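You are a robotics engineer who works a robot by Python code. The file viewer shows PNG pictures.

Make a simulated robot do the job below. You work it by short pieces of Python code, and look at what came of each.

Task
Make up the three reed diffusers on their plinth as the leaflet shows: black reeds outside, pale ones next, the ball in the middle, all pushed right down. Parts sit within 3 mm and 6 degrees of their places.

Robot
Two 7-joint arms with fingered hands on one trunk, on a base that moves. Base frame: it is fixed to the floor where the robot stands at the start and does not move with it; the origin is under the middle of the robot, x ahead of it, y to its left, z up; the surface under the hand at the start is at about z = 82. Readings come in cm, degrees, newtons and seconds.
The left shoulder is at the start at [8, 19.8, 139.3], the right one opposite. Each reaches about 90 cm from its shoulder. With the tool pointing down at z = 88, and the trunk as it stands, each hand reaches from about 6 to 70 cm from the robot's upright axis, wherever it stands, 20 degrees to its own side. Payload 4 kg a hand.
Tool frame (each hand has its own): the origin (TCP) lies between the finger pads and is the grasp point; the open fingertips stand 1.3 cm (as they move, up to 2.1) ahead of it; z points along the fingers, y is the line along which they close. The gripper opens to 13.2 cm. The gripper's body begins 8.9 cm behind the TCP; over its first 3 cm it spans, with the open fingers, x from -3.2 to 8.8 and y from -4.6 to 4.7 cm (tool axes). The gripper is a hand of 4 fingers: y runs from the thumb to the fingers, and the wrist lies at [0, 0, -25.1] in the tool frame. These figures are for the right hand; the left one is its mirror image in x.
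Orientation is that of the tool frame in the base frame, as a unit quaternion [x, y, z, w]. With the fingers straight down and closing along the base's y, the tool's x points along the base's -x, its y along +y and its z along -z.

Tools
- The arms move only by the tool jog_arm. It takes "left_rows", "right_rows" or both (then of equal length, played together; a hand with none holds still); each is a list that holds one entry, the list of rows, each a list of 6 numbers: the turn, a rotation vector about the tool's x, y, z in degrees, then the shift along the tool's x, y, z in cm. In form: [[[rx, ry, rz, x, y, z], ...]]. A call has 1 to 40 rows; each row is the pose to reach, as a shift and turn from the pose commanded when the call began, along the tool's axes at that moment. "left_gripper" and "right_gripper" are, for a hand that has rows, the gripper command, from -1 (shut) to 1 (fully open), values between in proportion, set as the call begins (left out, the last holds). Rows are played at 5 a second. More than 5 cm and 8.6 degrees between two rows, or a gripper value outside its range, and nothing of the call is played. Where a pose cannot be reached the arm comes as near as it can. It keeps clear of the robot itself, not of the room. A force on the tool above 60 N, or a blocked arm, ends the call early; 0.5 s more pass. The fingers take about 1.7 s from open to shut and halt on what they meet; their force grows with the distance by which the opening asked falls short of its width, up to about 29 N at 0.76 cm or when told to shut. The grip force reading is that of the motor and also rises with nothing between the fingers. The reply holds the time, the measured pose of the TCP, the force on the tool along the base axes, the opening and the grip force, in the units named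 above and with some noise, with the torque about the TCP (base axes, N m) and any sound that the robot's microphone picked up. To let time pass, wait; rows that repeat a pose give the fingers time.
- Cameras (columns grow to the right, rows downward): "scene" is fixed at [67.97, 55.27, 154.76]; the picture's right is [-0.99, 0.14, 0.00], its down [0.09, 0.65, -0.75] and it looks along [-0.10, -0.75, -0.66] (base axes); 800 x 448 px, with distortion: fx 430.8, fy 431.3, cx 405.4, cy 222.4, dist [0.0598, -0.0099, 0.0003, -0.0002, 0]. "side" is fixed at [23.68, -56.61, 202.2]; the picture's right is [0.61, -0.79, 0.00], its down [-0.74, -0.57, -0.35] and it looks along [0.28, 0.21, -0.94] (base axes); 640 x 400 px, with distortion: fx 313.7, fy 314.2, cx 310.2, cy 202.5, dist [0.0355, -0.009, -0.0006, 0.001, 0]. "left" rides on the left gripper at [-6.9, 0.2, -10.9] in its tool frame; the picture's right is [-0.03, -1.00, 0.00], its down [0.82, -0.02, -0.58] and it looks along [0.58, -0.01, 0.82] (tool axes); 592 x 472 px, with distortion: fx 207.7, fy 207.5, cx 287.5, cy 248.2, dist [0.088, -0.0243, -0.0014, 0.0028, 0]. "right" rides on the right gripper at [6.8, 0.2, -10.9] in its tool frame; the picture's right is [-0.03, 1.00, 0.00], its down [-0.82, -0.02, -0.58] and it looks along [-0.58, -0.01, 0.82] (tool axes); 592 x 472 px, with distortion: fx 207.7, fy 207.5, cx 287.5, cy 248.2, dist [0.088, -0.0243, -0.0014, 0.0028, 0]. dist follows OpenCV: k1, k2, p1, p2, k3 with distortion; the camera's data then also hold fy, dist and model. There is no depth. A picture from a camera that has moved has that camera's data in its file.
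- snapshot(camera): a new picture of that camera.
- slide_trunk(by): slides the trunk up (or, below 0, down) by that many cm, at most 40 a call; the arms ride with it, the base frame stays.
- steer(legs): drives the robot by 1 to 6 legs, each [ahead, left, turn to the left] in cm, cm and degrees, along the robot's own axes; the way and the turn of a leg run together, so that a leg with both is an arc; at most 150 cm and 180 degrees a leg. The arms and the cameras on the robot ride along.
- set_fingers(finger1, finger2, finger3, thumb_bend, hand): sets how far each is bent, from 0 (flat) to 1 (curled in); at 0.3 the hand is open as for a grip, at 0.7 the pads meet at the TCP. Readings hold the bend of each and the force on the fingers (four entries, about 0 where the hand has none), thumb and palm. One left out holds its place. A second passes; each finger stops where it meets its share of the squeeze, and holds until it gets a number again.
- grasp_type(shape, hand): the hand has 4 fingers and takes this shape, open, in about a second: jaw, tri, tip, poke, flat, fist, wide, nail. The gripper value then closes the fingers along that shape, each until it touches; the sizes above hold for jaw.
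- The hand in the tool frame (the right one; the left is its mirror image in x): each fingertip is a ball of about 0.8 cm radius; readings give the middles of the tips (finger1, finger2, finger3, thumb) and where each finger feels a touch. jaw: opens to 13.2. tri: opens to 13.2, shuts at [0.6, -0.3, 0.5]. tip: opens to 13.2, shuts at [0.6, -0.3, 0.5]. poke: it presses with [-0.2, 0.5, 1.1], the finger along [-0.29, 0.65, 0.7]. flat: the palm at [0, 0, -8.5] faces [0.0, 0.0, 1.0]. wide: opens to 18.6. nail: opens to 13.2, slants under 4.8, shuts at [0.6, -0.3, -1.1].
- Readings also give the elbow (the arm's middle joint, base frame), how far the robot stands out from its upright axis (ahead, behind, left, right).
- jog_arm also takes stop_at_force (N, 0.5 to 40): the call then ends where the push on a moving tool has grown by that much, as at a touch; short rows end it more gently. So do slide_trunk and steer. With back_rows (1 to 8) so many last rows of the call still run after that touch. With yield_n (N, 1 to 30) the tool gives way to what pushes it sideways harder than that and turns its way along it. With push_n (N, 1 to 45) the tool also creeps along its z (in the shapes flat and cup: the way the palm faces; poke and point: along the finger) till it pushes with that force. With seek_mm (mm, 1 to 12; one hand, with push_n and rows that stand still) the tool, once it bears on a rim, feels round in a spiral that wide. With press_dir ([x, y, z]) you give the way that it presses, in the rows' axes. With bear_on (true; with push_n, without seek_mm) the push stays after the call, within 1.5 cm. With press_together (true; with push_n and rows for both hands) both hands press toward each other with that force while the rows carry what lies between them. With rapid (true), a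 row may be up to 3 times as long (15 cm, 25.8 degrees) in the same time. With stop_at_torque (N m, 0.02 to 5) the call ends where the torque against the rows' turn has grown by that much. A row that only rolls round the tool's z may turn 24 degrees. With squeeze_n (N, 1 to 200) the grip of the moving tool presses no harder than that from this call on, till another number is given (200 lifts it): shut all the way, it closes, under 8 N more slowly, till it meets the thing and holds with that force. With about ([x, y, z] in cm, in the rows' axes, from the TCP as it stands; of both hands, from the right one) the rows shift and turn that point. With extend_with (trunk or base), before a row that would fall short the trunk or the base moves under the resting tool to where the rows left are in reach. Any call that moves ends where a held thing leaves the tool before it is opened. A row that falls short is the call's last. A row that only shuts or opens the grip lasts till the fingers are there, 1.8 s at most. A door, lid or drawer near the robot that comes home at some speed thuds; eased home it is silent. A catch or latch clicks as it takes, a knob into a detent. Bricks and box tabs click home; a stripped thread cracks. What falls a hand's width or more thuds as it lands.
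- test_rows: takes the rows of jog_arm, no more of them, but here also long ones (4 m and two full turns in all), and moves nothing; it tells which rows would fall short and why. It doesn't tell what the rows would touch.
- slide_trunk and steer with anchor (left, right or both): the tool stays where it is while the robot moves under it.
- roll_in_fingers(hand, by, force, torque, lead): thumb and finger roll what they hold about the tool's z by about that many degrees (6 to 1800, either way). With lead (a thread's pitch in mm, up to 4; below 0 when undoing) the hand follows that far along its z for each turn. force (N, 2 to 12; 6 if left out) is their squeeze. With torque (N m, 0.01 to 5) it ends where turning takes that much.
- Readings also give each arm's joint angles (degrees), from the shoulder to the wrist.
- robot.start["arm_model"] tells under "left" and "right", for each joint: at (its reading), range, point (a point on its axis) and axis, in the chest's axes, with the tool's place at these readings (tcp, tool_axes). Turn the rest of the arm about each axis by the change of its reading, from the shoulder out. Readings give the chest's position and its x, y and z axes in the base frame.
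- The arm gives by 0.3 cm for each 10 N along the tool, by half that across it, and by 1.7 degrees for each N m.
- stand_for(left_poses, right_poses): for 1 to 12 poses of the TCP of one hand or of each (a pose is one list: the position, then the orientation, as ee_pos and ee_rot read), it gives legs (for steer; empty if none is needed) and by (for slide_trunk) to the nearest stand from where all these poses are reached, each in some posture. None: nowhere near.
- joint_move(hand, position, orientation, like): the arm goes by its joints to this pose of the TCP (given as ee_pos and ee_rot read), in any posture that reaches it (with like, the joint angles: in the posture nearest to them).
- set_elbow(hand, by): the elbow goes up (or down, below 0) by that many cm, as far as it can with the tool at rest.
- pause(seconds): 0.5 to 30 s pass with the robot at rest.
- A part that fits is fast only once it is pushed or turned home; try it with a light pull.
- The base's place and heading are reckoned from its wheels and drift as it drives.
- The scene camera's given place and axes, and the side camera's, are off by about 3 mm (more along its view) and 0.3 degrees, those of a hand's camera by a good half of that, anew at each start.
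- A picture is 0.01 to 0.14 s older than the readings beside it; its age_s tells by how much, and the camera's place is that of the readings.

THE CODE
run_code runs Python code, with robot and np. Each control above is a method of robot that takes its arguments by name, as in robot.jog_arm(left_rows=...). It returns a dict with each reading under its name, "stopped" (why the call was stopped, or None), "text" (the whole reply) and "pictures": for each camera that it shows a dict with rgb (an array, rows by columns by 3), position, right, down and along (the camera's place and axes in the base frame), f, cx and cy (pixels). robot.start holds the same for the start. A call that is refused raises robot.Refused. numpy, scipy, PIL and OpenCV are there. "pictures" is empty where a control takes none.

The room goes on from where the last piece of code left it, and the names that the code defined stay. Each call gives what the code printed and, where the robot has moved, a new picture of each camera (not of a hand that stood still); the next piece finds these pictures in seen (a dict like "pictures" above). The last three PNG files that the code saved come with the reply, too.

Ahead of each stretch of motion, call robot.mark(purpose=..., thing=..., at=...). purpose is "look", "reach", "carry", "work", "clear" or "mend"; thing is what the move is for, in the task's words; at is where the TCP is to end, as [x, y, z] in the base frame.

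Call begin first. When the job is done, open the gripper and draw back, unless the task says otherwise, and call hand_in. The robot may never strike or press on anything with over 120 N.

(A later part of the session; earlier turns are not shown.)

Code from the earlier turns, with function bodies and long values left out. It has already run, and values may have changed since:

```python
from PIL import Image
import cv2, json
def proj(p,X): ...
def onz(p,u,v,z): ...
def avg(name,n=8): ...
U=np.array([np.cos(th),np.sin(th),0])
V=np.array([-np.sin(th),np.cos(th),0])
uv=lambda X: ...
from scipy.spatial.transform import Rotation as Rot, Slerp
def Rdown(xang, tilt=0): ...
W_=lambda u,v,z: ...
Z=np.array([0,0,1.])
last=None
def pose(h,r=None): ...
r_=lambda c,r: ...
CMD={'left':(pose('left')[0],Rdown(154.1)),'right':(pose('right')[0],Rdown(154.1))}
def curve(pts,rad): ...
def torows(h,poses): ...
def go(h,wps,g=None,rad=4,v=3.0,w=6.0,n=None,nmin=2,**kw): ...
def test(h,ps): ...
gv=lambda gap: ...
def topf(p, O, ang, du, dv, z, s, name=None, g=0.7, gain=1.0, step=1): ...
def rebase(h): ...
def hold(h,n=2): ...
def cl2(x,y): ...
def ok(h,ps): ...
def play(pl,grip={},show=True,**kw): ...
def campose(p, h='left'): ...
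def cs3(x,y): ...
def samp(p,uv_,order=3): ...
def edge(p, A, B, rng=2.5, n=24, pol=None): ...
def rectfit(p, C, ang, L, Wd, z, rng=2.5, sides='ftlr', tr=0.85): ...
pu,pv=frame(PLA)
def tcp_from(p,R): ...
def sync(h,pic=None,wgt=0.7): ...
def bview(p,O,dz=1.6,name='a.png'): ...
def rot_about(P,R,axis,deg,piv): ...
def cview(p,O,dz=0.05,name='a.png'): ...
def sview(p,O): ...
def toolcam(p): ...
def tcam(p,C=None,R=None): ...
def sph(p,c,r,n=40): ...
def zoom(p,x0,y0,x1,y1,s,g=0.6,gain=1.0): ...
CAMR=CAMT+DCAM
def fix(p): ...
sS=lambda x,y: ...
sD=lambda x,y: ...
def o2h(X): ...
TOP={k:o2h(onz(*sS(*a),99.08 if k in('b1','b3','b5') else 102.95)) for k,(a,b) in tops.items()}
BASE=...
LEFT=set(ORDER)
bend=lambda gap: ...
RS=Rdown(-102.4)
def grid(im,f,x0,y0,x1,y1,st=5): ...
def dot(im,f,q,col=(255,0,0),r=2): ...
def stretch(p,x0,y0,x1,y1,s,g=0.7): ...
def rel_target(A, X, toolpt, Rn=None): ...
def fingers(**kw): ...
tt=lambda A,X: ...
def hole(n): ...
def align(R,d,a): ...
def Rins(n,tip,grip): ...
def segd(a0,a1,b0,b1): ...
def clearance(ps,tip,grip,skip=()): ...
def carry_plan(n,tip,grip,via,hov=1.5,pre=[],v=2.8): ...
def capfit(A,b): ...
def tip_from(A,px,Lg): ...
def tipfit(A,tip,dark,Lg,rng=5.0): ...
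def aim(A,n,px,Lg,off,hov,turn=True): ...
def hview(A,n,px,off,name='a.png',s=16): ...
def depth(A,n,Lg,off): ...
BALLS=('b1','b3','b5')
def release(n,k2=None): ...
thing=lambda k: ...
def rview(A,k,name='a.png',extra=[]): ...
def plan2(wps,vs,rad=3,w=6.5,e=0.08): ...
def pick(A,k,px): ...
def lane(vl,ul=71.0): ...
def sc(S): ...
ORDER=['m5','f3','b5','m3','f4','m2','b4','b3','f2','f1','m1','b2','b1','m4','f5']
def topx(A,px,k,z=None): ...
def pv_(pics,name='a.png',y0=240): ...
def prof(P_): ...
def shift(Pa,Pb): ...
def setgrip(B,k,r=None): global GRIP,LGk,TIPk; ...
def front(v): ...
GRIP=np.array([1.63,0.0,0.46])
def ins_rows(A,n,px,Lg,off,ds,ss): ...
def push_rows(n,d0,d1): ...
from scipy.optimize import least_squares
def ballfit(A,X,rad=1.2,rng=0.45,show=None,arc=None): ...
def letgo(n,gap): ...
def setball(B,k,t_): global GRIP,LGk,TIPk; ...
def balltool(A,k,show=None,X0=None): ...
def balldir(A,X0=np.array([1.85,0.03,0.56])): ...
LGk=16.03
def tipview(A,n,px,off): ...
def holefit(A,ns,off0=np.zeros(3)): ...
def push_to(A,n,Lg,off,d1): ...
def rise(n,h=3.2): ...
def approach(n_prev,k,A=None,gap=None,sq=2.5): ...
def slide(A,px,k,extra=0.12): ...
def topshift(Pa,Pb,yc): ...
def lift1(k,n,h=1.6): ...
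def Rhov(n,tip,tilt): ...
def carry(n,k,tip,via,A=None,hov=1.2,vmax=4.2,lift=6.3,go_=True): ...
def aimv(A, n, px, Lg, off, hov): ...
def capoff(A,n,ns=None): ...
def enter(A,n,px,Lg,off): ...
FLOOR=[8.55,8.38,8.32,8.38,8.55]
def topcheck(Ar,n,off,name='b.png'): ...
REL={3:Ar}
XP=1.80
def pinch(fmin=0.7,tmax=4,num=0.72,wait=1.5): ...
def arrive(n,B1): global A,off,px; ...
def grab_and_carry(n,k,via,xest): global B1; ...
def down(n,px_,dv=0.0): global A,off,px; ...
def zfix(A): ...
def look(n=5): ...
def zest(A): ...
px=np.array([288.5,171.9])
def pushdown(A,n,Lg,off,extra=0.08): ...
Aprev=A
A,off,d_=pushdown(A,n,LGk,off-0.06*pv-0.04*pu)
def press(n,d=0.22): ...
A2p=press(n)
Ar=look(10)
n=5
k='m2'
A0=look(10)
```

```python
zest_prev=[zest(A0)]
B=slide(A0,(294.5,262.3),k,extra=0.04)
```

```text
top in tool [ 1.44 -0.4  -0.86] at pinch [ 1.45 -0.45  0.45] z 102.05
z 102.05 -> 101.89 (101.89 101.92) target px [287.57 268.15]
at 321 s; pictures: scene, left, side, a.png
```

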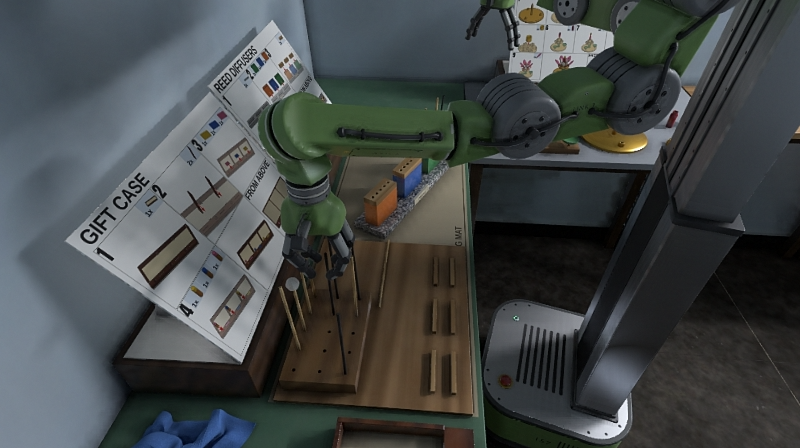

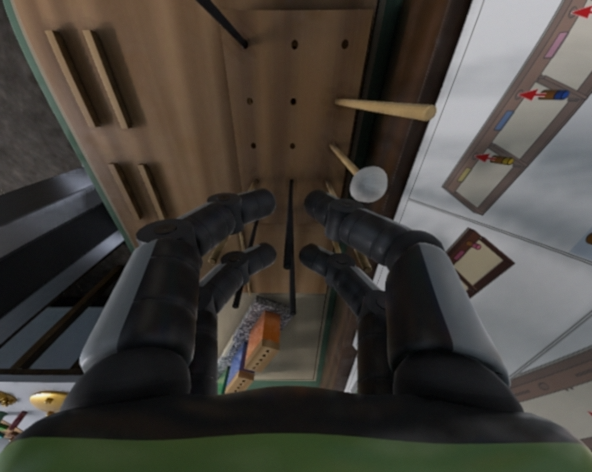

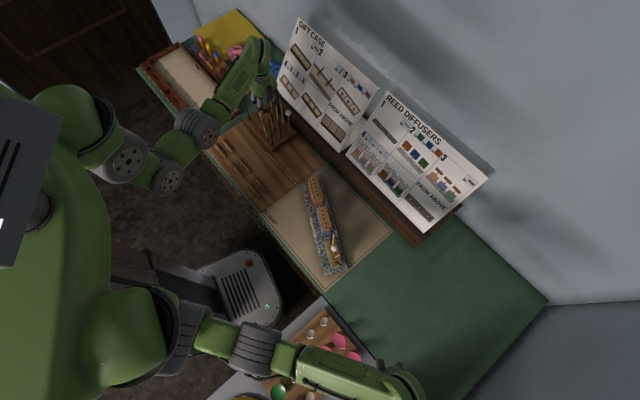

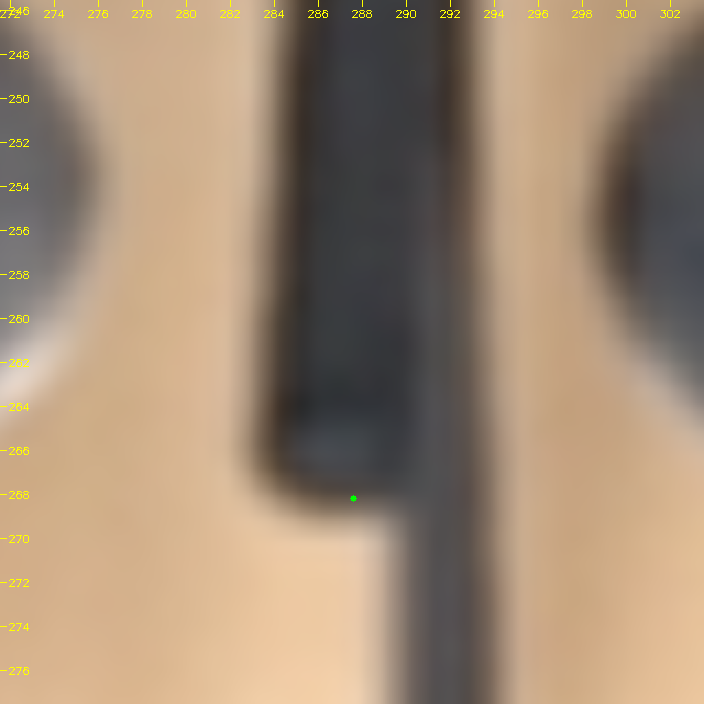

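```python
def gray(A):
    g=np.log(np.asarray(A['rgb'],float).mean(2)+10);g=g-cv2.GaussianBlur(g,(0,0),6);return np.clip(128+g*300,0,255).astype(np.uint8)
def relpose(A,B,show=False):
    ga,gb=gray(A),gray(B)
    m=np.zeros(ga.shape,np.uint8);m[8:178,8:584]=255;m[178:215,8:150]=255;m[285:375,225:345]=255
    pts=cv2.goodFeaturesToTrack(ga,300,0.02,5,mask=m,blockSize=5).reshape(-1,2)
    Xs=[];keep=[]
    for p_ in pts:
        X=onz(A,p_[0],p_[1],85.7);q=uv(X)
        if not(66<q[0]<78.6 and 13.2<q[1]<33): 
            X=onz(A,p_[0],p_[1],82.8);q=uv(X)
            if not(40<q[0]<65 and -20<q[1]<36): continue
        if any(np.min(np.linalg.norm(proj(A,BASE[kk]+np.linspace(0,1,30)[:,None]*(TOP[kk]-BASE[kk]))-p_,axis=1))<12 for kk in LEFT): continue
        Xs.append(X);keep.append(p_)
    Xs=np.array(Xs);p0=np.array(keep,np.float32);g0=proj(B,Xs).astype(np.float32)
    p1,st,er=cv2.calcOpticalFlowPyrLK(ga,gb,p0,g0.copy(),winSize=(13,13),maxLevel=1,flags=cv2.OPTFLOW_USE_INITIAL_FLOW,criteria=(3,60,0.001))
    okk=(st[:,0]==1)&(np.linalg.norm(p1-g0,axis=1)<4);Xs,p1=Xs[okk],p1[okk]
    def mk(x):
        q=dict(B);q['position']=B['position']+x[:3];Q=Rot.from_rotvec(x[3:]).as_matrix()
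        for k_ in('right','down','along'): q[k_]=Q@np.array(B[k_])
        return q
    s=least_squares(lambda x:np.r_[(proj(mk(x),Xs)-p1).ravel(),x[3:]/0.002*0.15],np.zeros(6),loss='cauchy',f_scale=0.2)
    J=s.jac;cov=np.linalg.inv(J.T@J)*0.2**2
    print('n',len(Xs),'med res %.2f'%np.median(np.abs(s.fun)),'dcam',s.x[:3],'rot',np.degrees(s.x[3:]),'sd z %.3f'%np.sqrt(cov[2,2]))
    Q=Rot.from_rotvec(s.x[3:]).as_matrix();tcp=B['position']+s.x[:3]-Q@B['R']@CAMR
    return tcp
tb=relpose(A0,B);print(uv(tb-A0['tcp']),tb[2],B['tcp'][2])
zB=0.5*(tb[2]+B['tcp'][2]);t_,g_=topx(B,(286.7,266.3),k,zB)
```

```text
n 51 med res 0.11 dcam [0.03 0.17 0.05] rot [-0.01  0.02 -0.08] sd z 0.030
[ 0.49  0.26 -0.11] 101.94262003457041 101.89231440963877
top in tool [ 1.66  0.08 -0.99] at pinch [1.67 0.02 0.45] z 101.92
at 321 s; pictures: none, as the robot has not moved
```

```python
def slide(A,px,k,extra=0.04):
    t_,g_=topx(A,px,k);P,R=CMD['left'];dx=g_[0]-XP
    Pn=P+R@np.array([dx+(-extra if dx<0 else extra),g_[1]-0.02,0])
    go('left',[(Pn,R)],v=0.6,show=False,nmin=2 if abs(dx)>0.3 else 1)
    B=look(10);z1=relpose(A,B)[2];nz=A.get('nz',1);z=(nz*z1+B['tcp'][2])/(nz+1);print('z chained %.2f read %.2f'%(z1,B['tcp'][2]))
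    d=z-B['tcp'][2];B['tcp']=B['tcp']+d*Z;B['position']=B['position']+d*Z;B['nz']=nz+1
    q=proj(tcam(B,CAMR),np.array([XP-(g_[0]-t_[0]),0.02,z-TOP[k][2]]))
    x0,y0=272,246;im,f=stretch(B,x0,y0,x0+32,y0+32,22);grid(im,f,x0,y0,x0+32,y0+32,2);dot(im,f,q,(0,255,0),3);Image.fromarray(im).save('a.png')
    print('z %.2f target px'%z,q);return B
d=zB-B['tcp'][2];B['tcp']=B['tcp']+d*Z;B['position']=B['position']+d*Z;B['nz']=2
B=slide(B,(286.7,266.3),k,extra=0.0)
```

```text
top in tool [ 1.66  0.08 -0.99] at pinch [1.67 0.02 0.45] z 101.92
n 58 med res 0.13 dcam [ 0.05 -0.07  0.03] rot [-0.03 -0.13  0.07] sd z 0.031
z chained 102.11 read 102.08
z 102.10 target px [287.56 266.05]
at 322 s; pictures: scene, side, a.png
```

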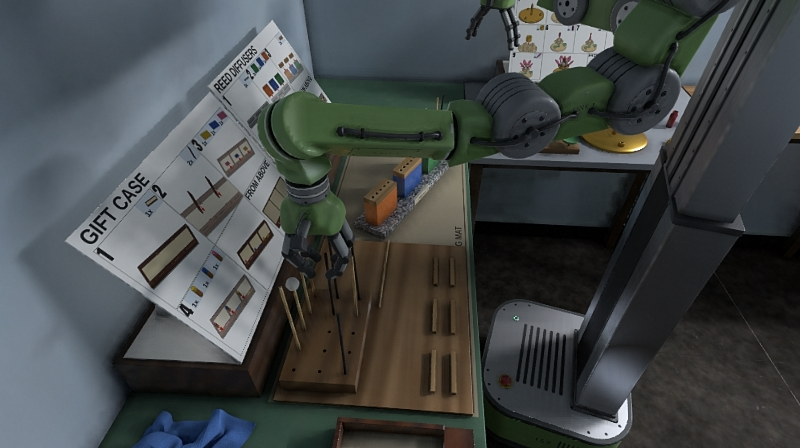

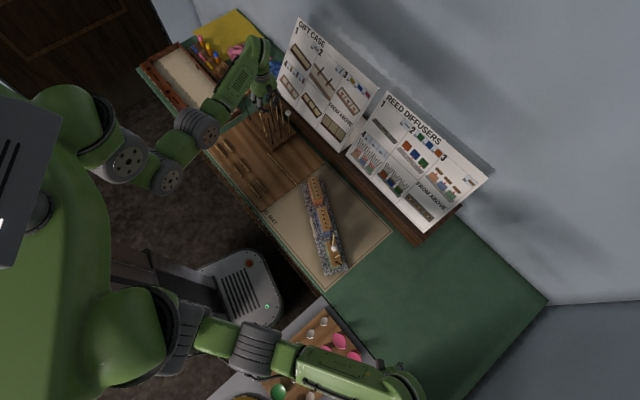

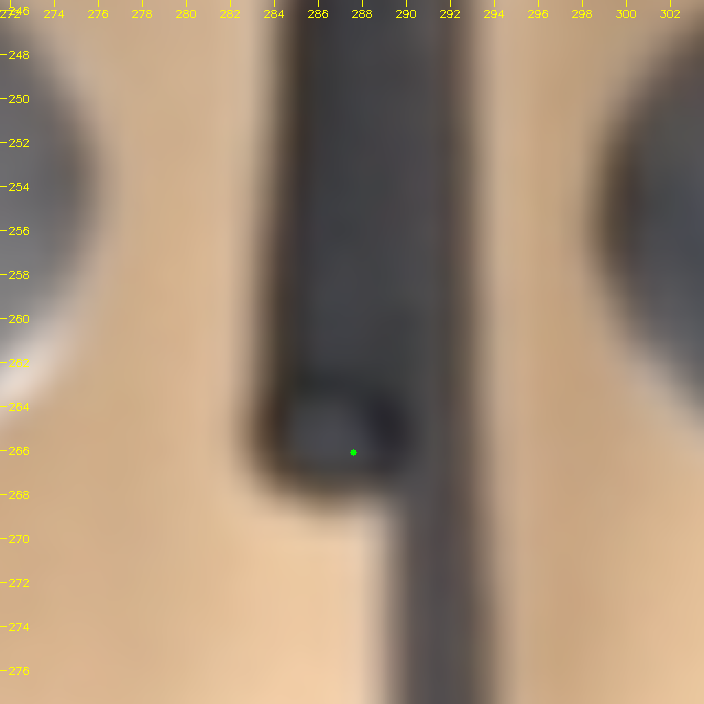

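```python
t_,g_=topx(B,(286.5,265.5),k)
via=[(W_(71.2,21.6,89.7),1.8),(W_(67.8,23.0,89.9),2.2),(W_(64.3,20.5,90.3),2.6),(W_(64.3,12,91),3.8),(W_(67,0,93.8),4.2)]
grab_and_carry(n,k,via,g_[0])
```

```text
top in tool [ 1.75  0.09 -0.81] at pinch [1.76 0.03 0.45] z 102.10
pinch 324.1 [0.0, 1.2, 1.3, 0.0, 0.1, 0.0] [[1.76, 0.98, 0.44], [1.82, -0.86, 0.39]] [None, [1.87, 0.31, 0.39], [1.88, -0.16, 0.39], None]
x 1.824
grip [1.88 0.02 0.46] LG 18.77 tip [ 2.1  -0.7  19.22]
28 {'caps': 1.2, 4: 2.57, 'f2': 2.75, 'f1': 3.29}
left t 330.7 stop None P [ 53.67 -40.53 112.05] xang -127.3 z [0.0368, 0.0562, -0.9977] F [0.4, 0.2, 0.2] gap 1.62 grip 1.4 q [-28.7, 8.9, 79.4, 22.6, 117.0, 146.8, -43.2]
   err [ 0.22 -0.22 -0.16] [0.12 0.17 0.28]
    ['left_touch: [-, [1.92, 0.39, 0.47], [1.9, -0.17, 0.38], -]']
[0.1, 1.1, 1.1, 0.0, 0.0, 0.0] [None, [1.92, 0.39, 0.47], [1.9, -0.17, 0.38], None]
edges u 0.03 far -0.06 near [0.04 0.04 0.04]
holes [6, 7, 8, 9] [[-0.07, -0.06], [-0.06, -0.01], [-0.05, -0.05], [-0.05, -0.06]]
off 0.02 -0.02
pred tip px [287.69 175.51]
fit [288.75 177.51]
at 331 s; pictures: scene, left, side, a.png, c.png, b.png
```

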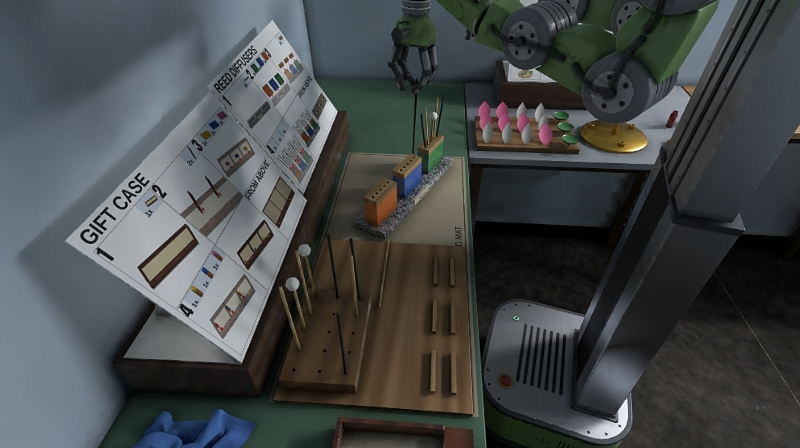

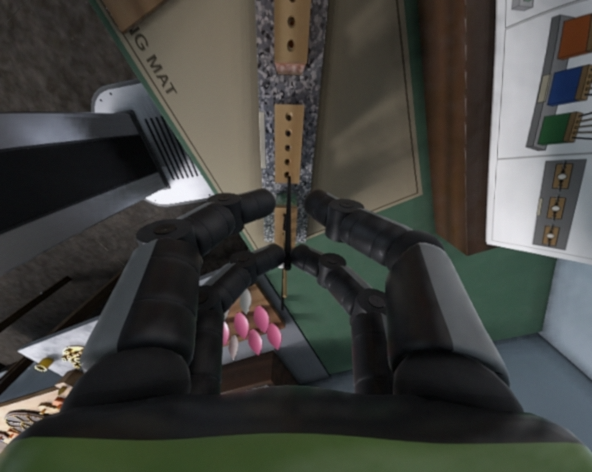

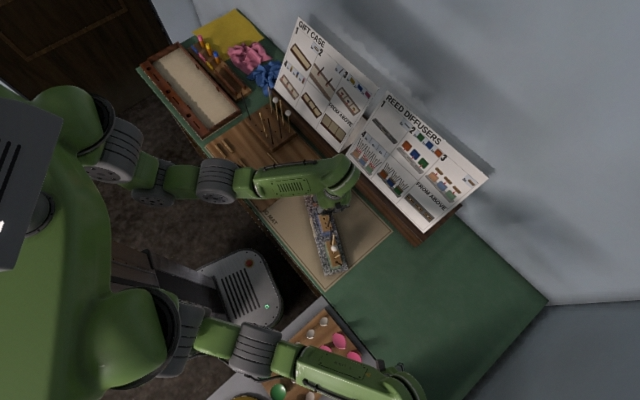

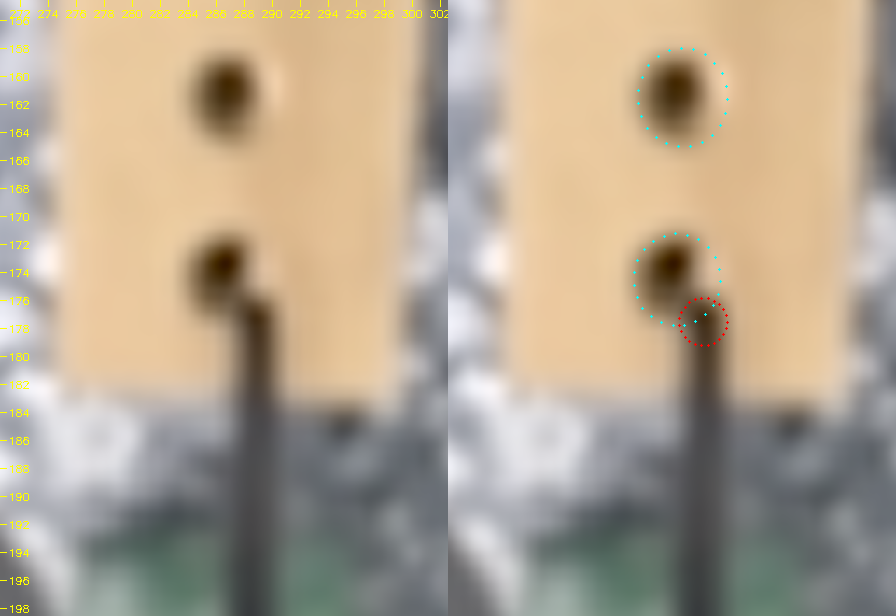

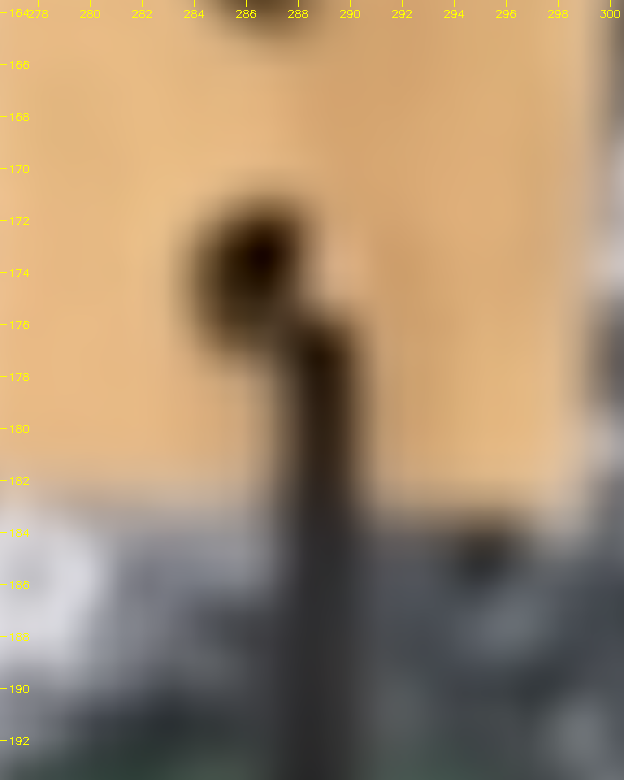

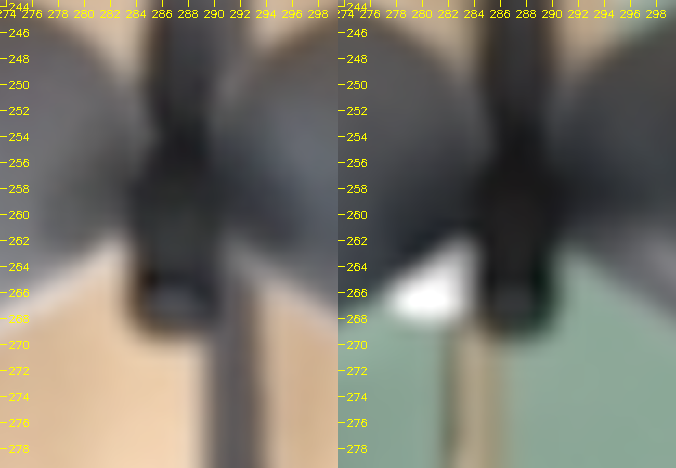

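```python
GRIP[0]=1.89
down(n,(288.8,177.3))
```

```text
tip tool [ 2.34 -0.16 19.23] height 1.04 lateral u 0.29 v -0.09 tilt u -0.3 v -2.4
[0.1, 1.0, 1.2, 0.1, 0.0, 0.0] [None, [1.9, 0.28, 0.36], [1.84, -0.17, 0.42], None]
edges u 0.22 far -0.08 near [ 0.01 -0.01 -0.02]
holes [6, 7, 8, 9] [[0.16, -0.09], [0.15, -0.09], [0.15, -0.11], [0.14, -0.1]]
off 0.22 -0.07
tip tool [ 2.34 -0.16 19.23] height 0.59 lateral u -0.02 v 0.13 tilt u -0.3 v -2.5
at 332 s; pictures: scene, left, side, a.png, c.png
```

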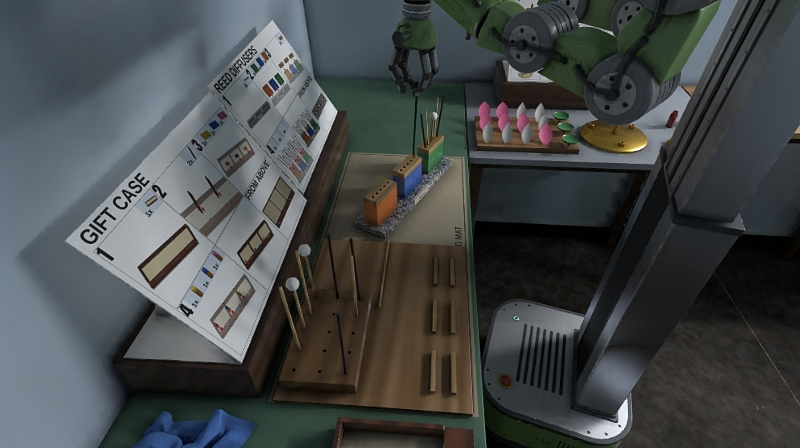

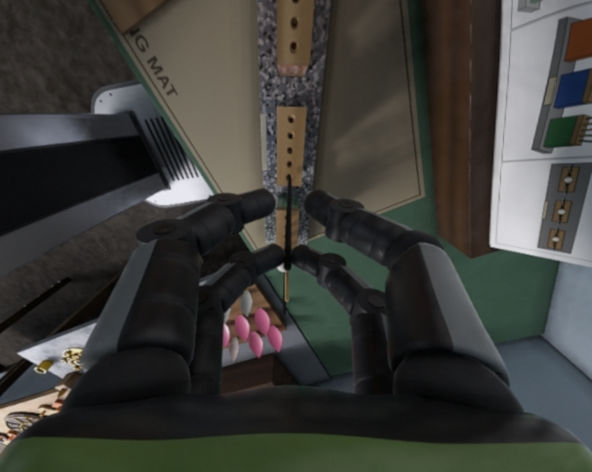

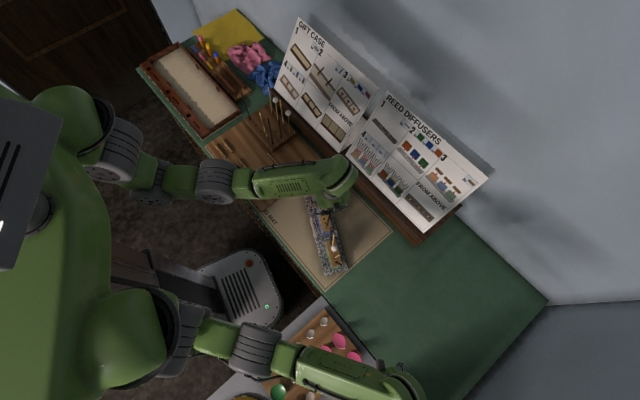

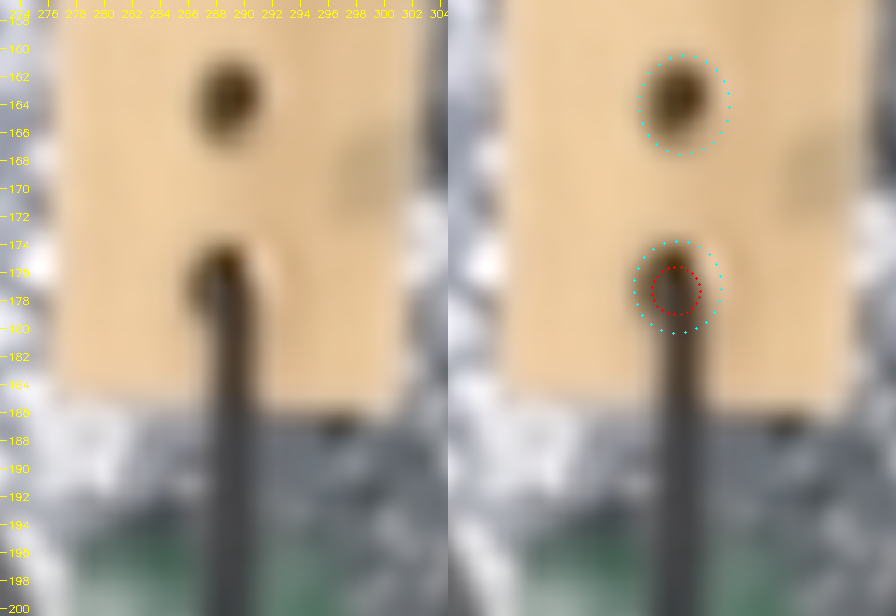

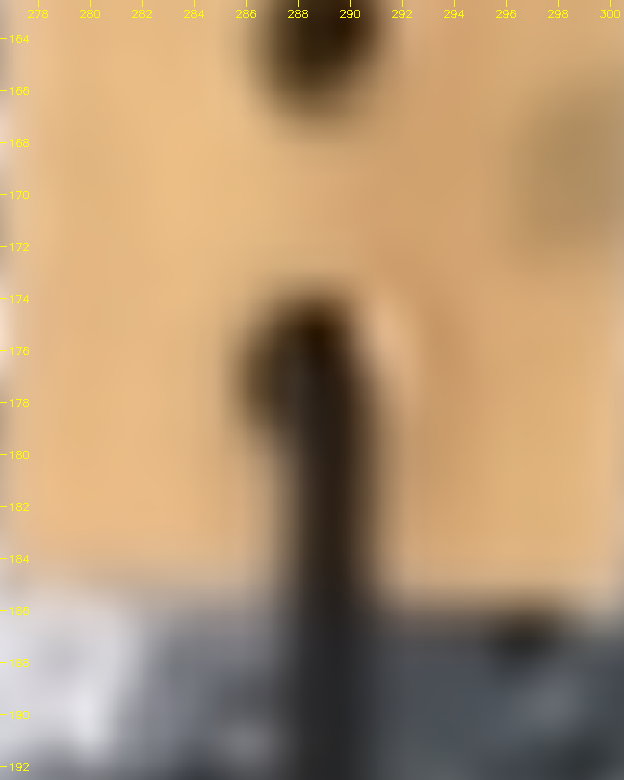

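```python
def enter(A,n,px,Lg,off):
    H,a=hole(n)
    if n%5 in (0,4): ds,ss=[-0.2,0.05,0.3,0.45,0.6,0.75,0.95,1.2,1.6],np.array([0,0,0.08,0.28,0.52,0.75,0.92,1,1])*(0.94 if n in (5,10) else 1)
    else: ds,ss=[-0.2,0.05,0.3,0.6,1.0,1.6],[0,0,0.15,0.5,0.85,1]
    ps=ins_rows(A,n,px,Lg,off,ds,ss)
    if not ok('left',ps): return A,off
    robot.mark(purpose='work',thing=thing(ORDER[n]),at=[float(x) for x in ps[-1][0]-6.8*a])
    r=play({'left':ps},show=False);print(r['stopped'],r['left_finger forces'],r.get('left_touch'))
    A2_=look(12);o=capoff(A2_,n);depth(A2_,n,Lg,o);hview(A2_,n,px,o,s=14);return A2_,o
px=np.array([289.1,177.3])
Aprev=A;A,off=enter(A,n,px,LGk,off);pv_([Aprev,A],'b.png',y0=244)
```

```text
None [0.0, 1.1, 1.1, 0.0, 0.1, 0.0] [None, [1.91, 0.31, 0.38], [1.86, -0.24, 0.34], None]
edges u 0.18 far -0.18 near [-0.02 -0.02  0.01]
holes [6, 7, 8, 9] [[0.1, -0.05], [0.1, -0.05], [0.1, -0.06], [0.1, -0.06]]
off 0.17 -0.03
depth 1.63 grip lateral u 0.04 t 0.31
at 334 s; pictures: scene, left, side, a.png, b.png
```

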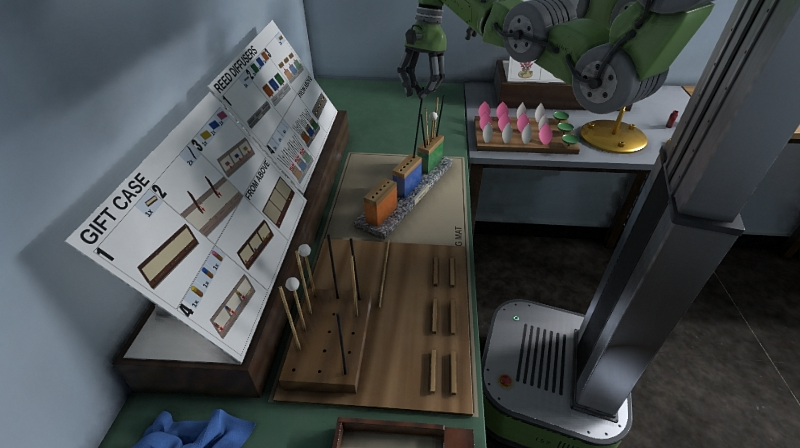

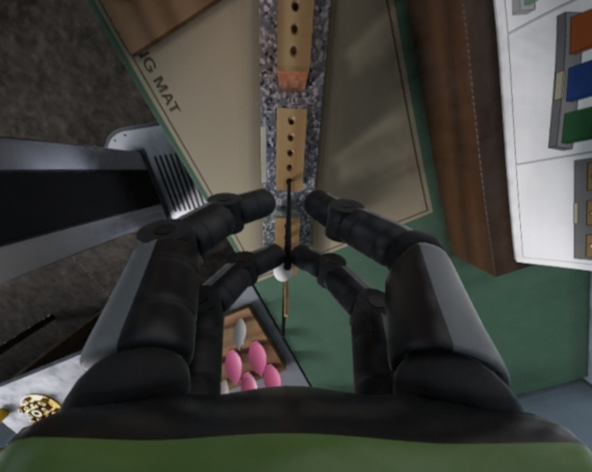

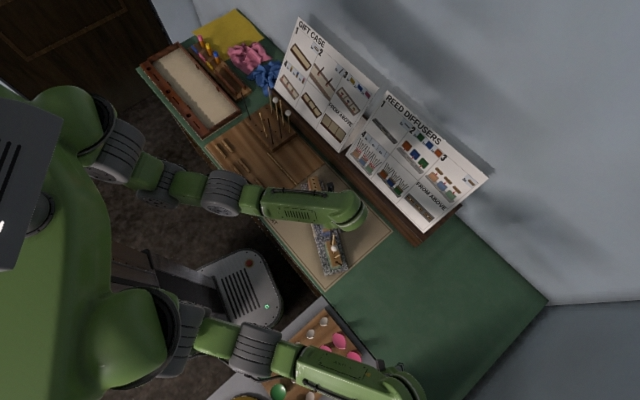

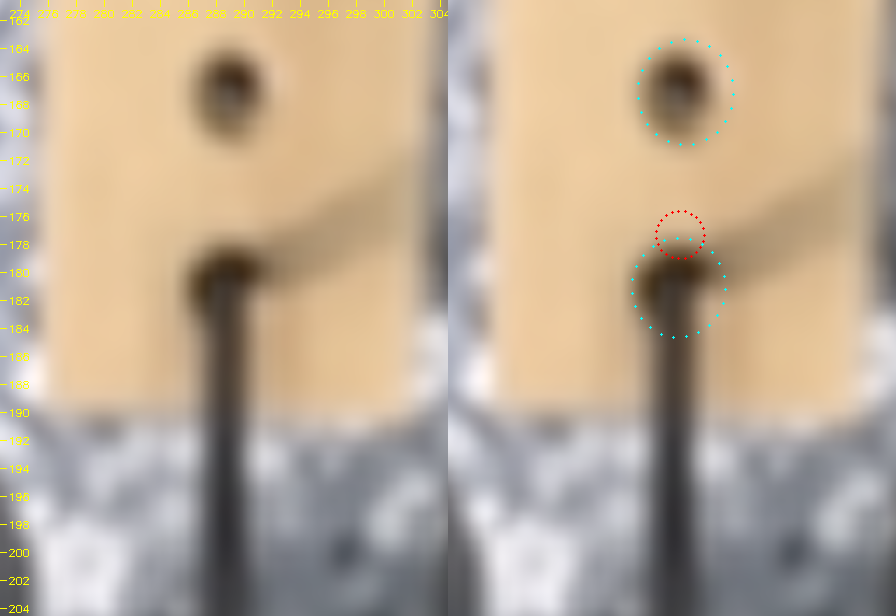

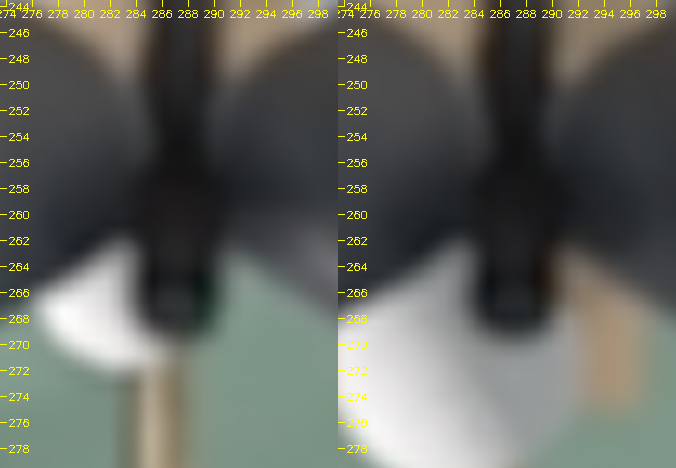

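```python
def push_to(A,n,Lg,off,d1):
    H,a=hole(n);G=A['tcp']+A['R']@GRIP;G=G+(zest(A)-A['tcp'][2])*Z;D=H+off+(Lg-d1)*a-G;ax=(D@a)*a;lat=D-ax;P,R=CMD['left']
    fr=[0.05,0.14,0.27,0.41,0.55,0.68,0.79,0.875,0.935,0.975,1.0];g=1.2 if n in (5,10) else 3
    return [(P+ax*f_+lat*min(1,f_*g),R) for f_ in fr]
Aprev=A;A,off,d_=pushdown(A,n,LGk,off+0.04*pv,extra=0.18);pv_([Aprev,A],'b.png',y0=244)
```

```text
None [0.1, 1.4, 1.2, 0.1, 0.0, 0.0] [None, [1.95, 0.26, 0.4], [1.96, -0.19, 0.39], None] [0.5, -0.2, 0.0]
edges u 0.24 far 0.03 near [0.05 0.06 0.05]
holes [6, 7, 8, 9] [[0.18, 0.03], [0.18, 0.0], [0.17, 0.01], [0.17, -0.01]]
off 0.24 0.04
depth 8.64 grip lateral u -0.06 t -0.09
at 337 s; pictures: scene, left, side, b.png
```

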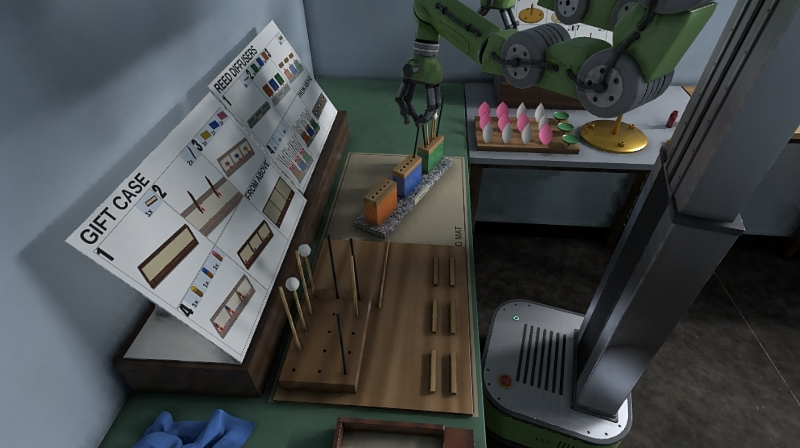

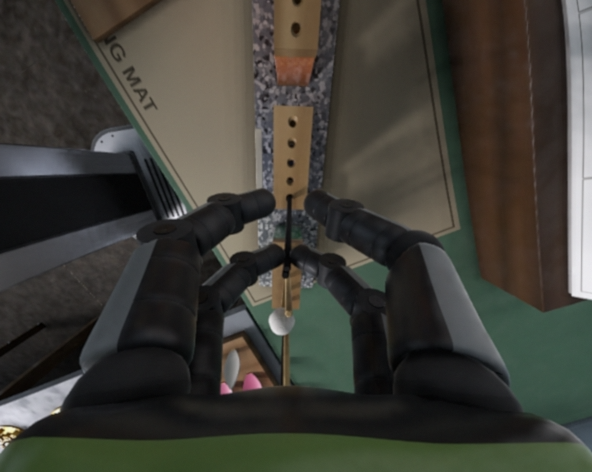

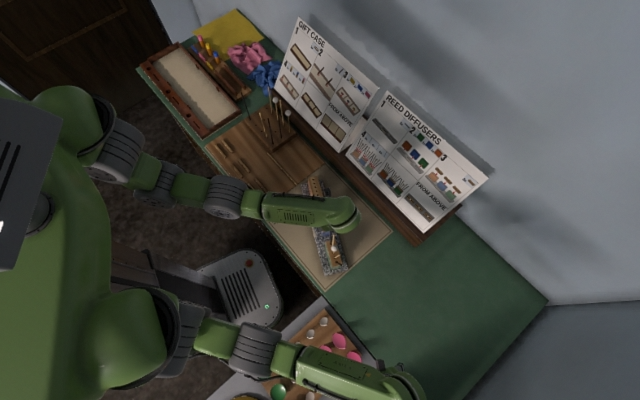

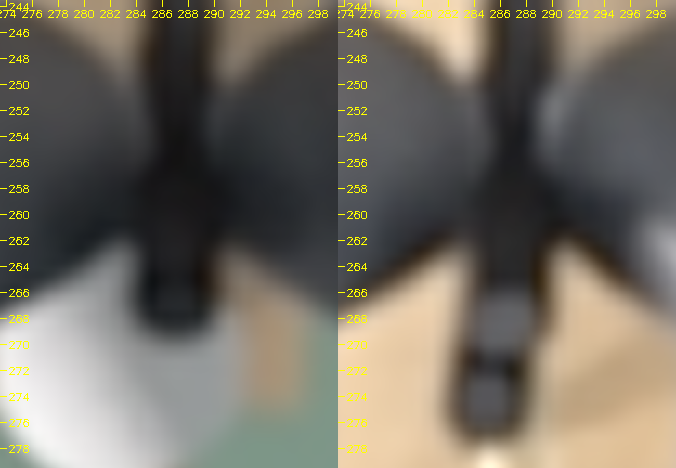

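```python
def approach(n_prev,k,A=None,gap=None,sq=2.5):
    if A is not None: CMD['left']=(0.5*(A['tcp']+pose('left')[0]),CMD['left'][1])
    P,R=CMD['left'];a=hole(n_prev)[1];ball=k in BALLS
    E=TOP[k]+(XP-0.6)*V+(0.55 if ball else -0.65)*Z+0.27*U;q=uv(E)
    up=P+a*(106.8-P[2])/a[2]
    mid=W_(70,min(0,q[1]-12),108)
    wps=[(up,R),(mid,Rdown(-112)),(np.r_[E[:2],107.4]-1.6*V,RS),(E-0.9*V+1.6*Z,RS),(E-0.8*V,RS),(E,RS)]
    ps=plan2(wps,[2.0,3.0,4.3,2.8,1.5,0.7,0.6],rad=2.5,e=0.08)
    robot.mark(purpose='reach',thing=thing(k),at=[float(x) for x in E+0.6*V-0.27*U])
    if ok('left',ps): return play({'left':ps},{'left':gv(gap or (3.2 if ball else 1.6))},squeeze_n=7 if ball else sq)
letgo(n,1.6);Ar=look(10);topcheck(Ar,n,capoff(Ar,n));REL[n]=Ar
n=6;k='b4'
r=approach(5,k,Ar)
A0=look(10);rview(A0,k);print(A0['tcp'],last['left_fingertips'],last.get('left_touch'))
```

```text
let go 337.9 1.39 [0.0, 0.1, 0.2, 0.0, 0.0, 0.0] None
edges u 0.22 far 0.03 near [0.07 0.06 0.08]
holes [6, 7, 8, 9] [[0.15, 0.05], [0.15, 0.02], [0.14, 0.02], [0.14, 0.01]]
off 0.22 0.06
model top px [287.96 267.01]
left t 343.8 stop None P [ 81.37  11.31 102.17] xang -102.3 z [-0.001, 0.0044, -1.0] F [-0.8, -0.2, 0.0] gap 1.68 grip 0.1 q [38.5, 39.6, 35.9, 17.3, 142.6, 113.2, -62.2]
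   err [-0.2   0.25 -0.09] [0.25 0.05 0.06]
top px [286.92 260.42]
[ 81.42  11.34 102.23] [[-1.77, 1.66, 0.43], [1.75, 1.52, 0.53], [1.79, -1.58, 0.5], [-1.92, -1.65, 0.54]] None
at 344 s; pictures: scene, left, side, b.png, a.png
```

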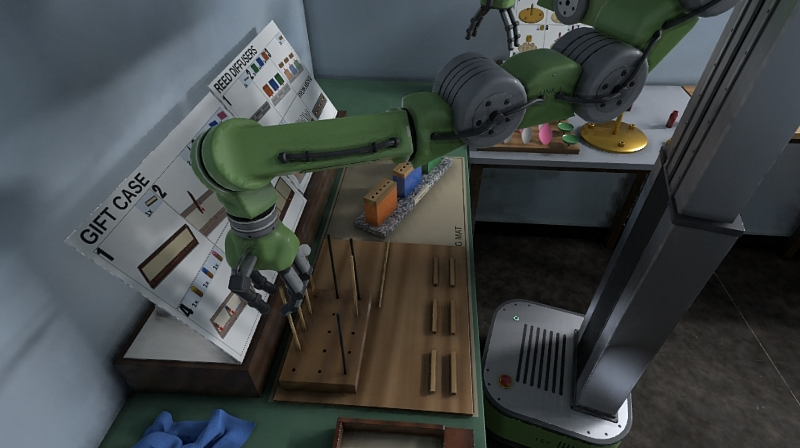

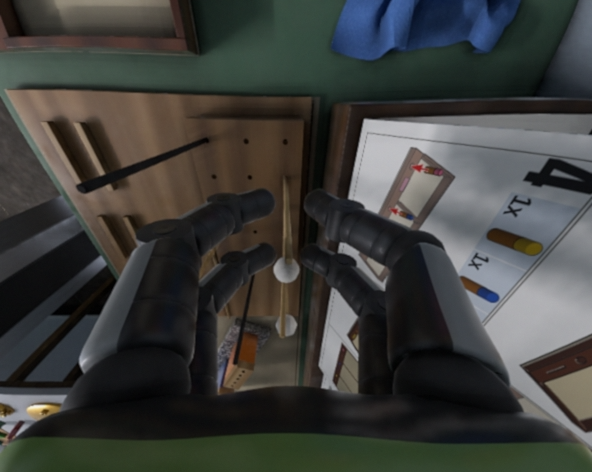

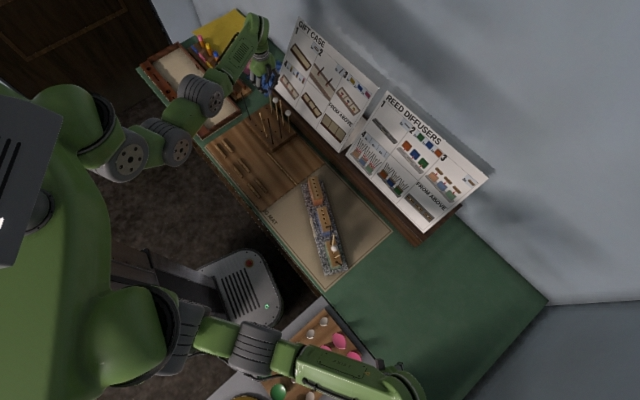

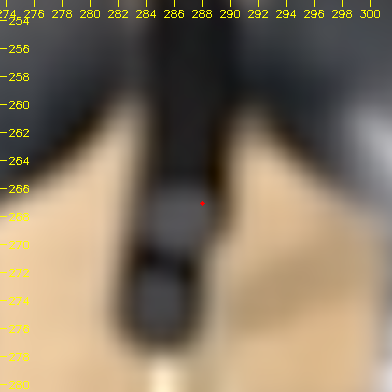

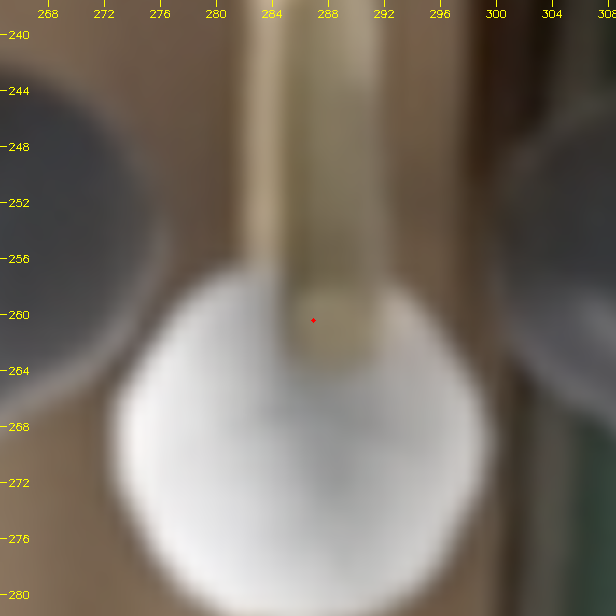

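```python
XP=1.79
B=slide(A0,(288.2,261.4),k,extra=0.05)
```

```text
top in tool [ 1.52 -0.01 -0.68] at pinch [1.52 0.   0.45] z 102.23
n 23 med res 0.10 dcam [ 0.03 -0.12  0.05] rot [ 0.05 -0.06 -0.  ] sd z 0.061
z chained 102.20 read 102.15
z 102.17 target px [287.56 265.25]
at 344 s; pictures: scene, side, a.png
```

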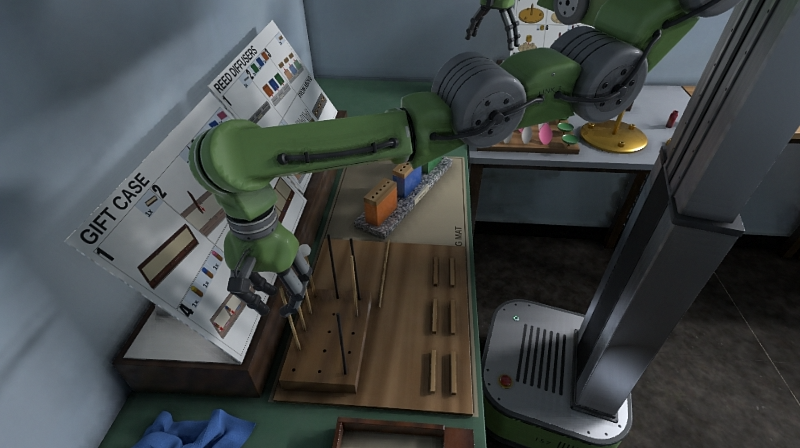

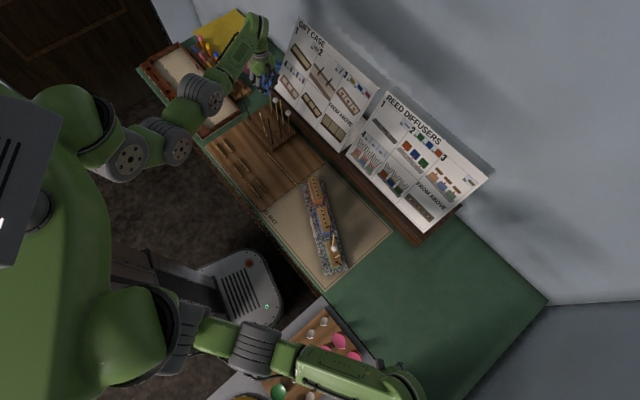

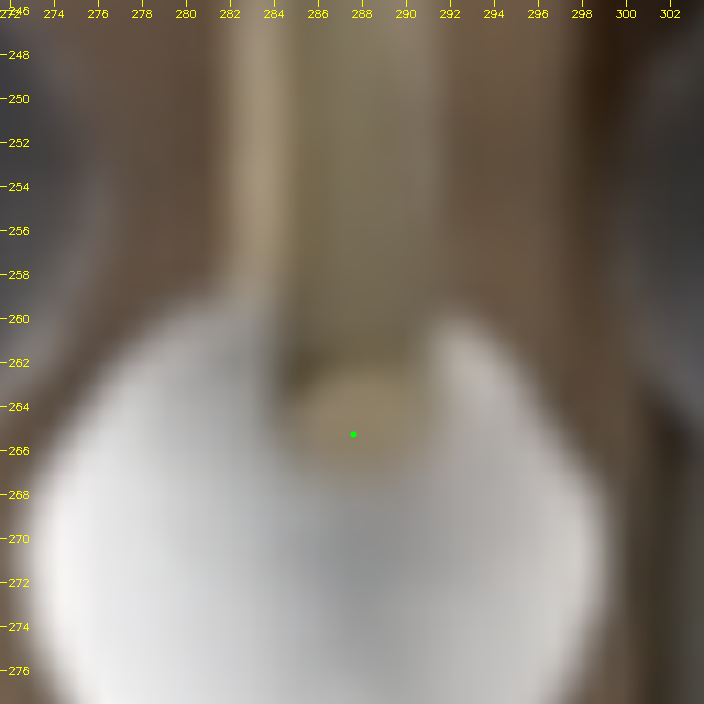

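```python
t_,g_=topx(B,(287.8,264.9),k)
via=[(W_(73,26.2,89.7),2.2),(W_(67.8,24.0,89.9),2.8),(W_(64.3,20.5,90.3),2.8),(W_(64.3,12,91),3.8),(W_(67,0,93.8),4.2)]
grab_and_carry(n,k,via,g_[0])
```

```text
top in tool [ 1.76  0.01 -0.74] at pinch [1.76 0.02 0.45] z 102.17
pinch 349.7 [0.0, 0.5, 0.5, 0.0, 0.1, 0.0] [[1.79, 0.9, 0.4], [1.81, -0.99, 0.39]] [None, [1.78, 0.26, 0.38], [1.84, -0.34, 0.42], None]
x 1.789
grip [1.81 0.02 0.46] LG 18.86 tip [ 1.87  0.21 19.32]
29 {'caps': 1.2, 5: 1.65, 'b3': 2.42, 'f2': 2.91}
left t 356.7 stop None P [ 54.71 -38.98 112.42] xang -127.3 z [0.0135, 0.0312, -0.9994] F [1.1, -0.1, 0.3] gap 1.69 grip 0.7 q [-25.5, 6.6, 78.8, 27.7, 115.7, 150.7, -49.2]
   err [ 0.03 -0.27  0.14] [-0.04  0.55  0.28]
    ['left_touch: [-, [1.76, 0.2, 0.45], [1.74, -0.34, 0.36], -]']
[0.1, 0.5, 0.5, 0.1, 0.0, 0.1] [None, [1.76, 0.2, 0.45], [1.74, -0.34, 0.36], None]
edges u 0.24 far -0.07 near [0.23 0.01 0.25]
holes [7, 8, 9] [[0.16, -0.09], [0.16, -0.09], [0.14, -0.1]]
off 0.23 -0.06
pred tip px [287.73 173.61]
at 357 s; pictures: scene, left, side, a.png, c.png, b.png
```

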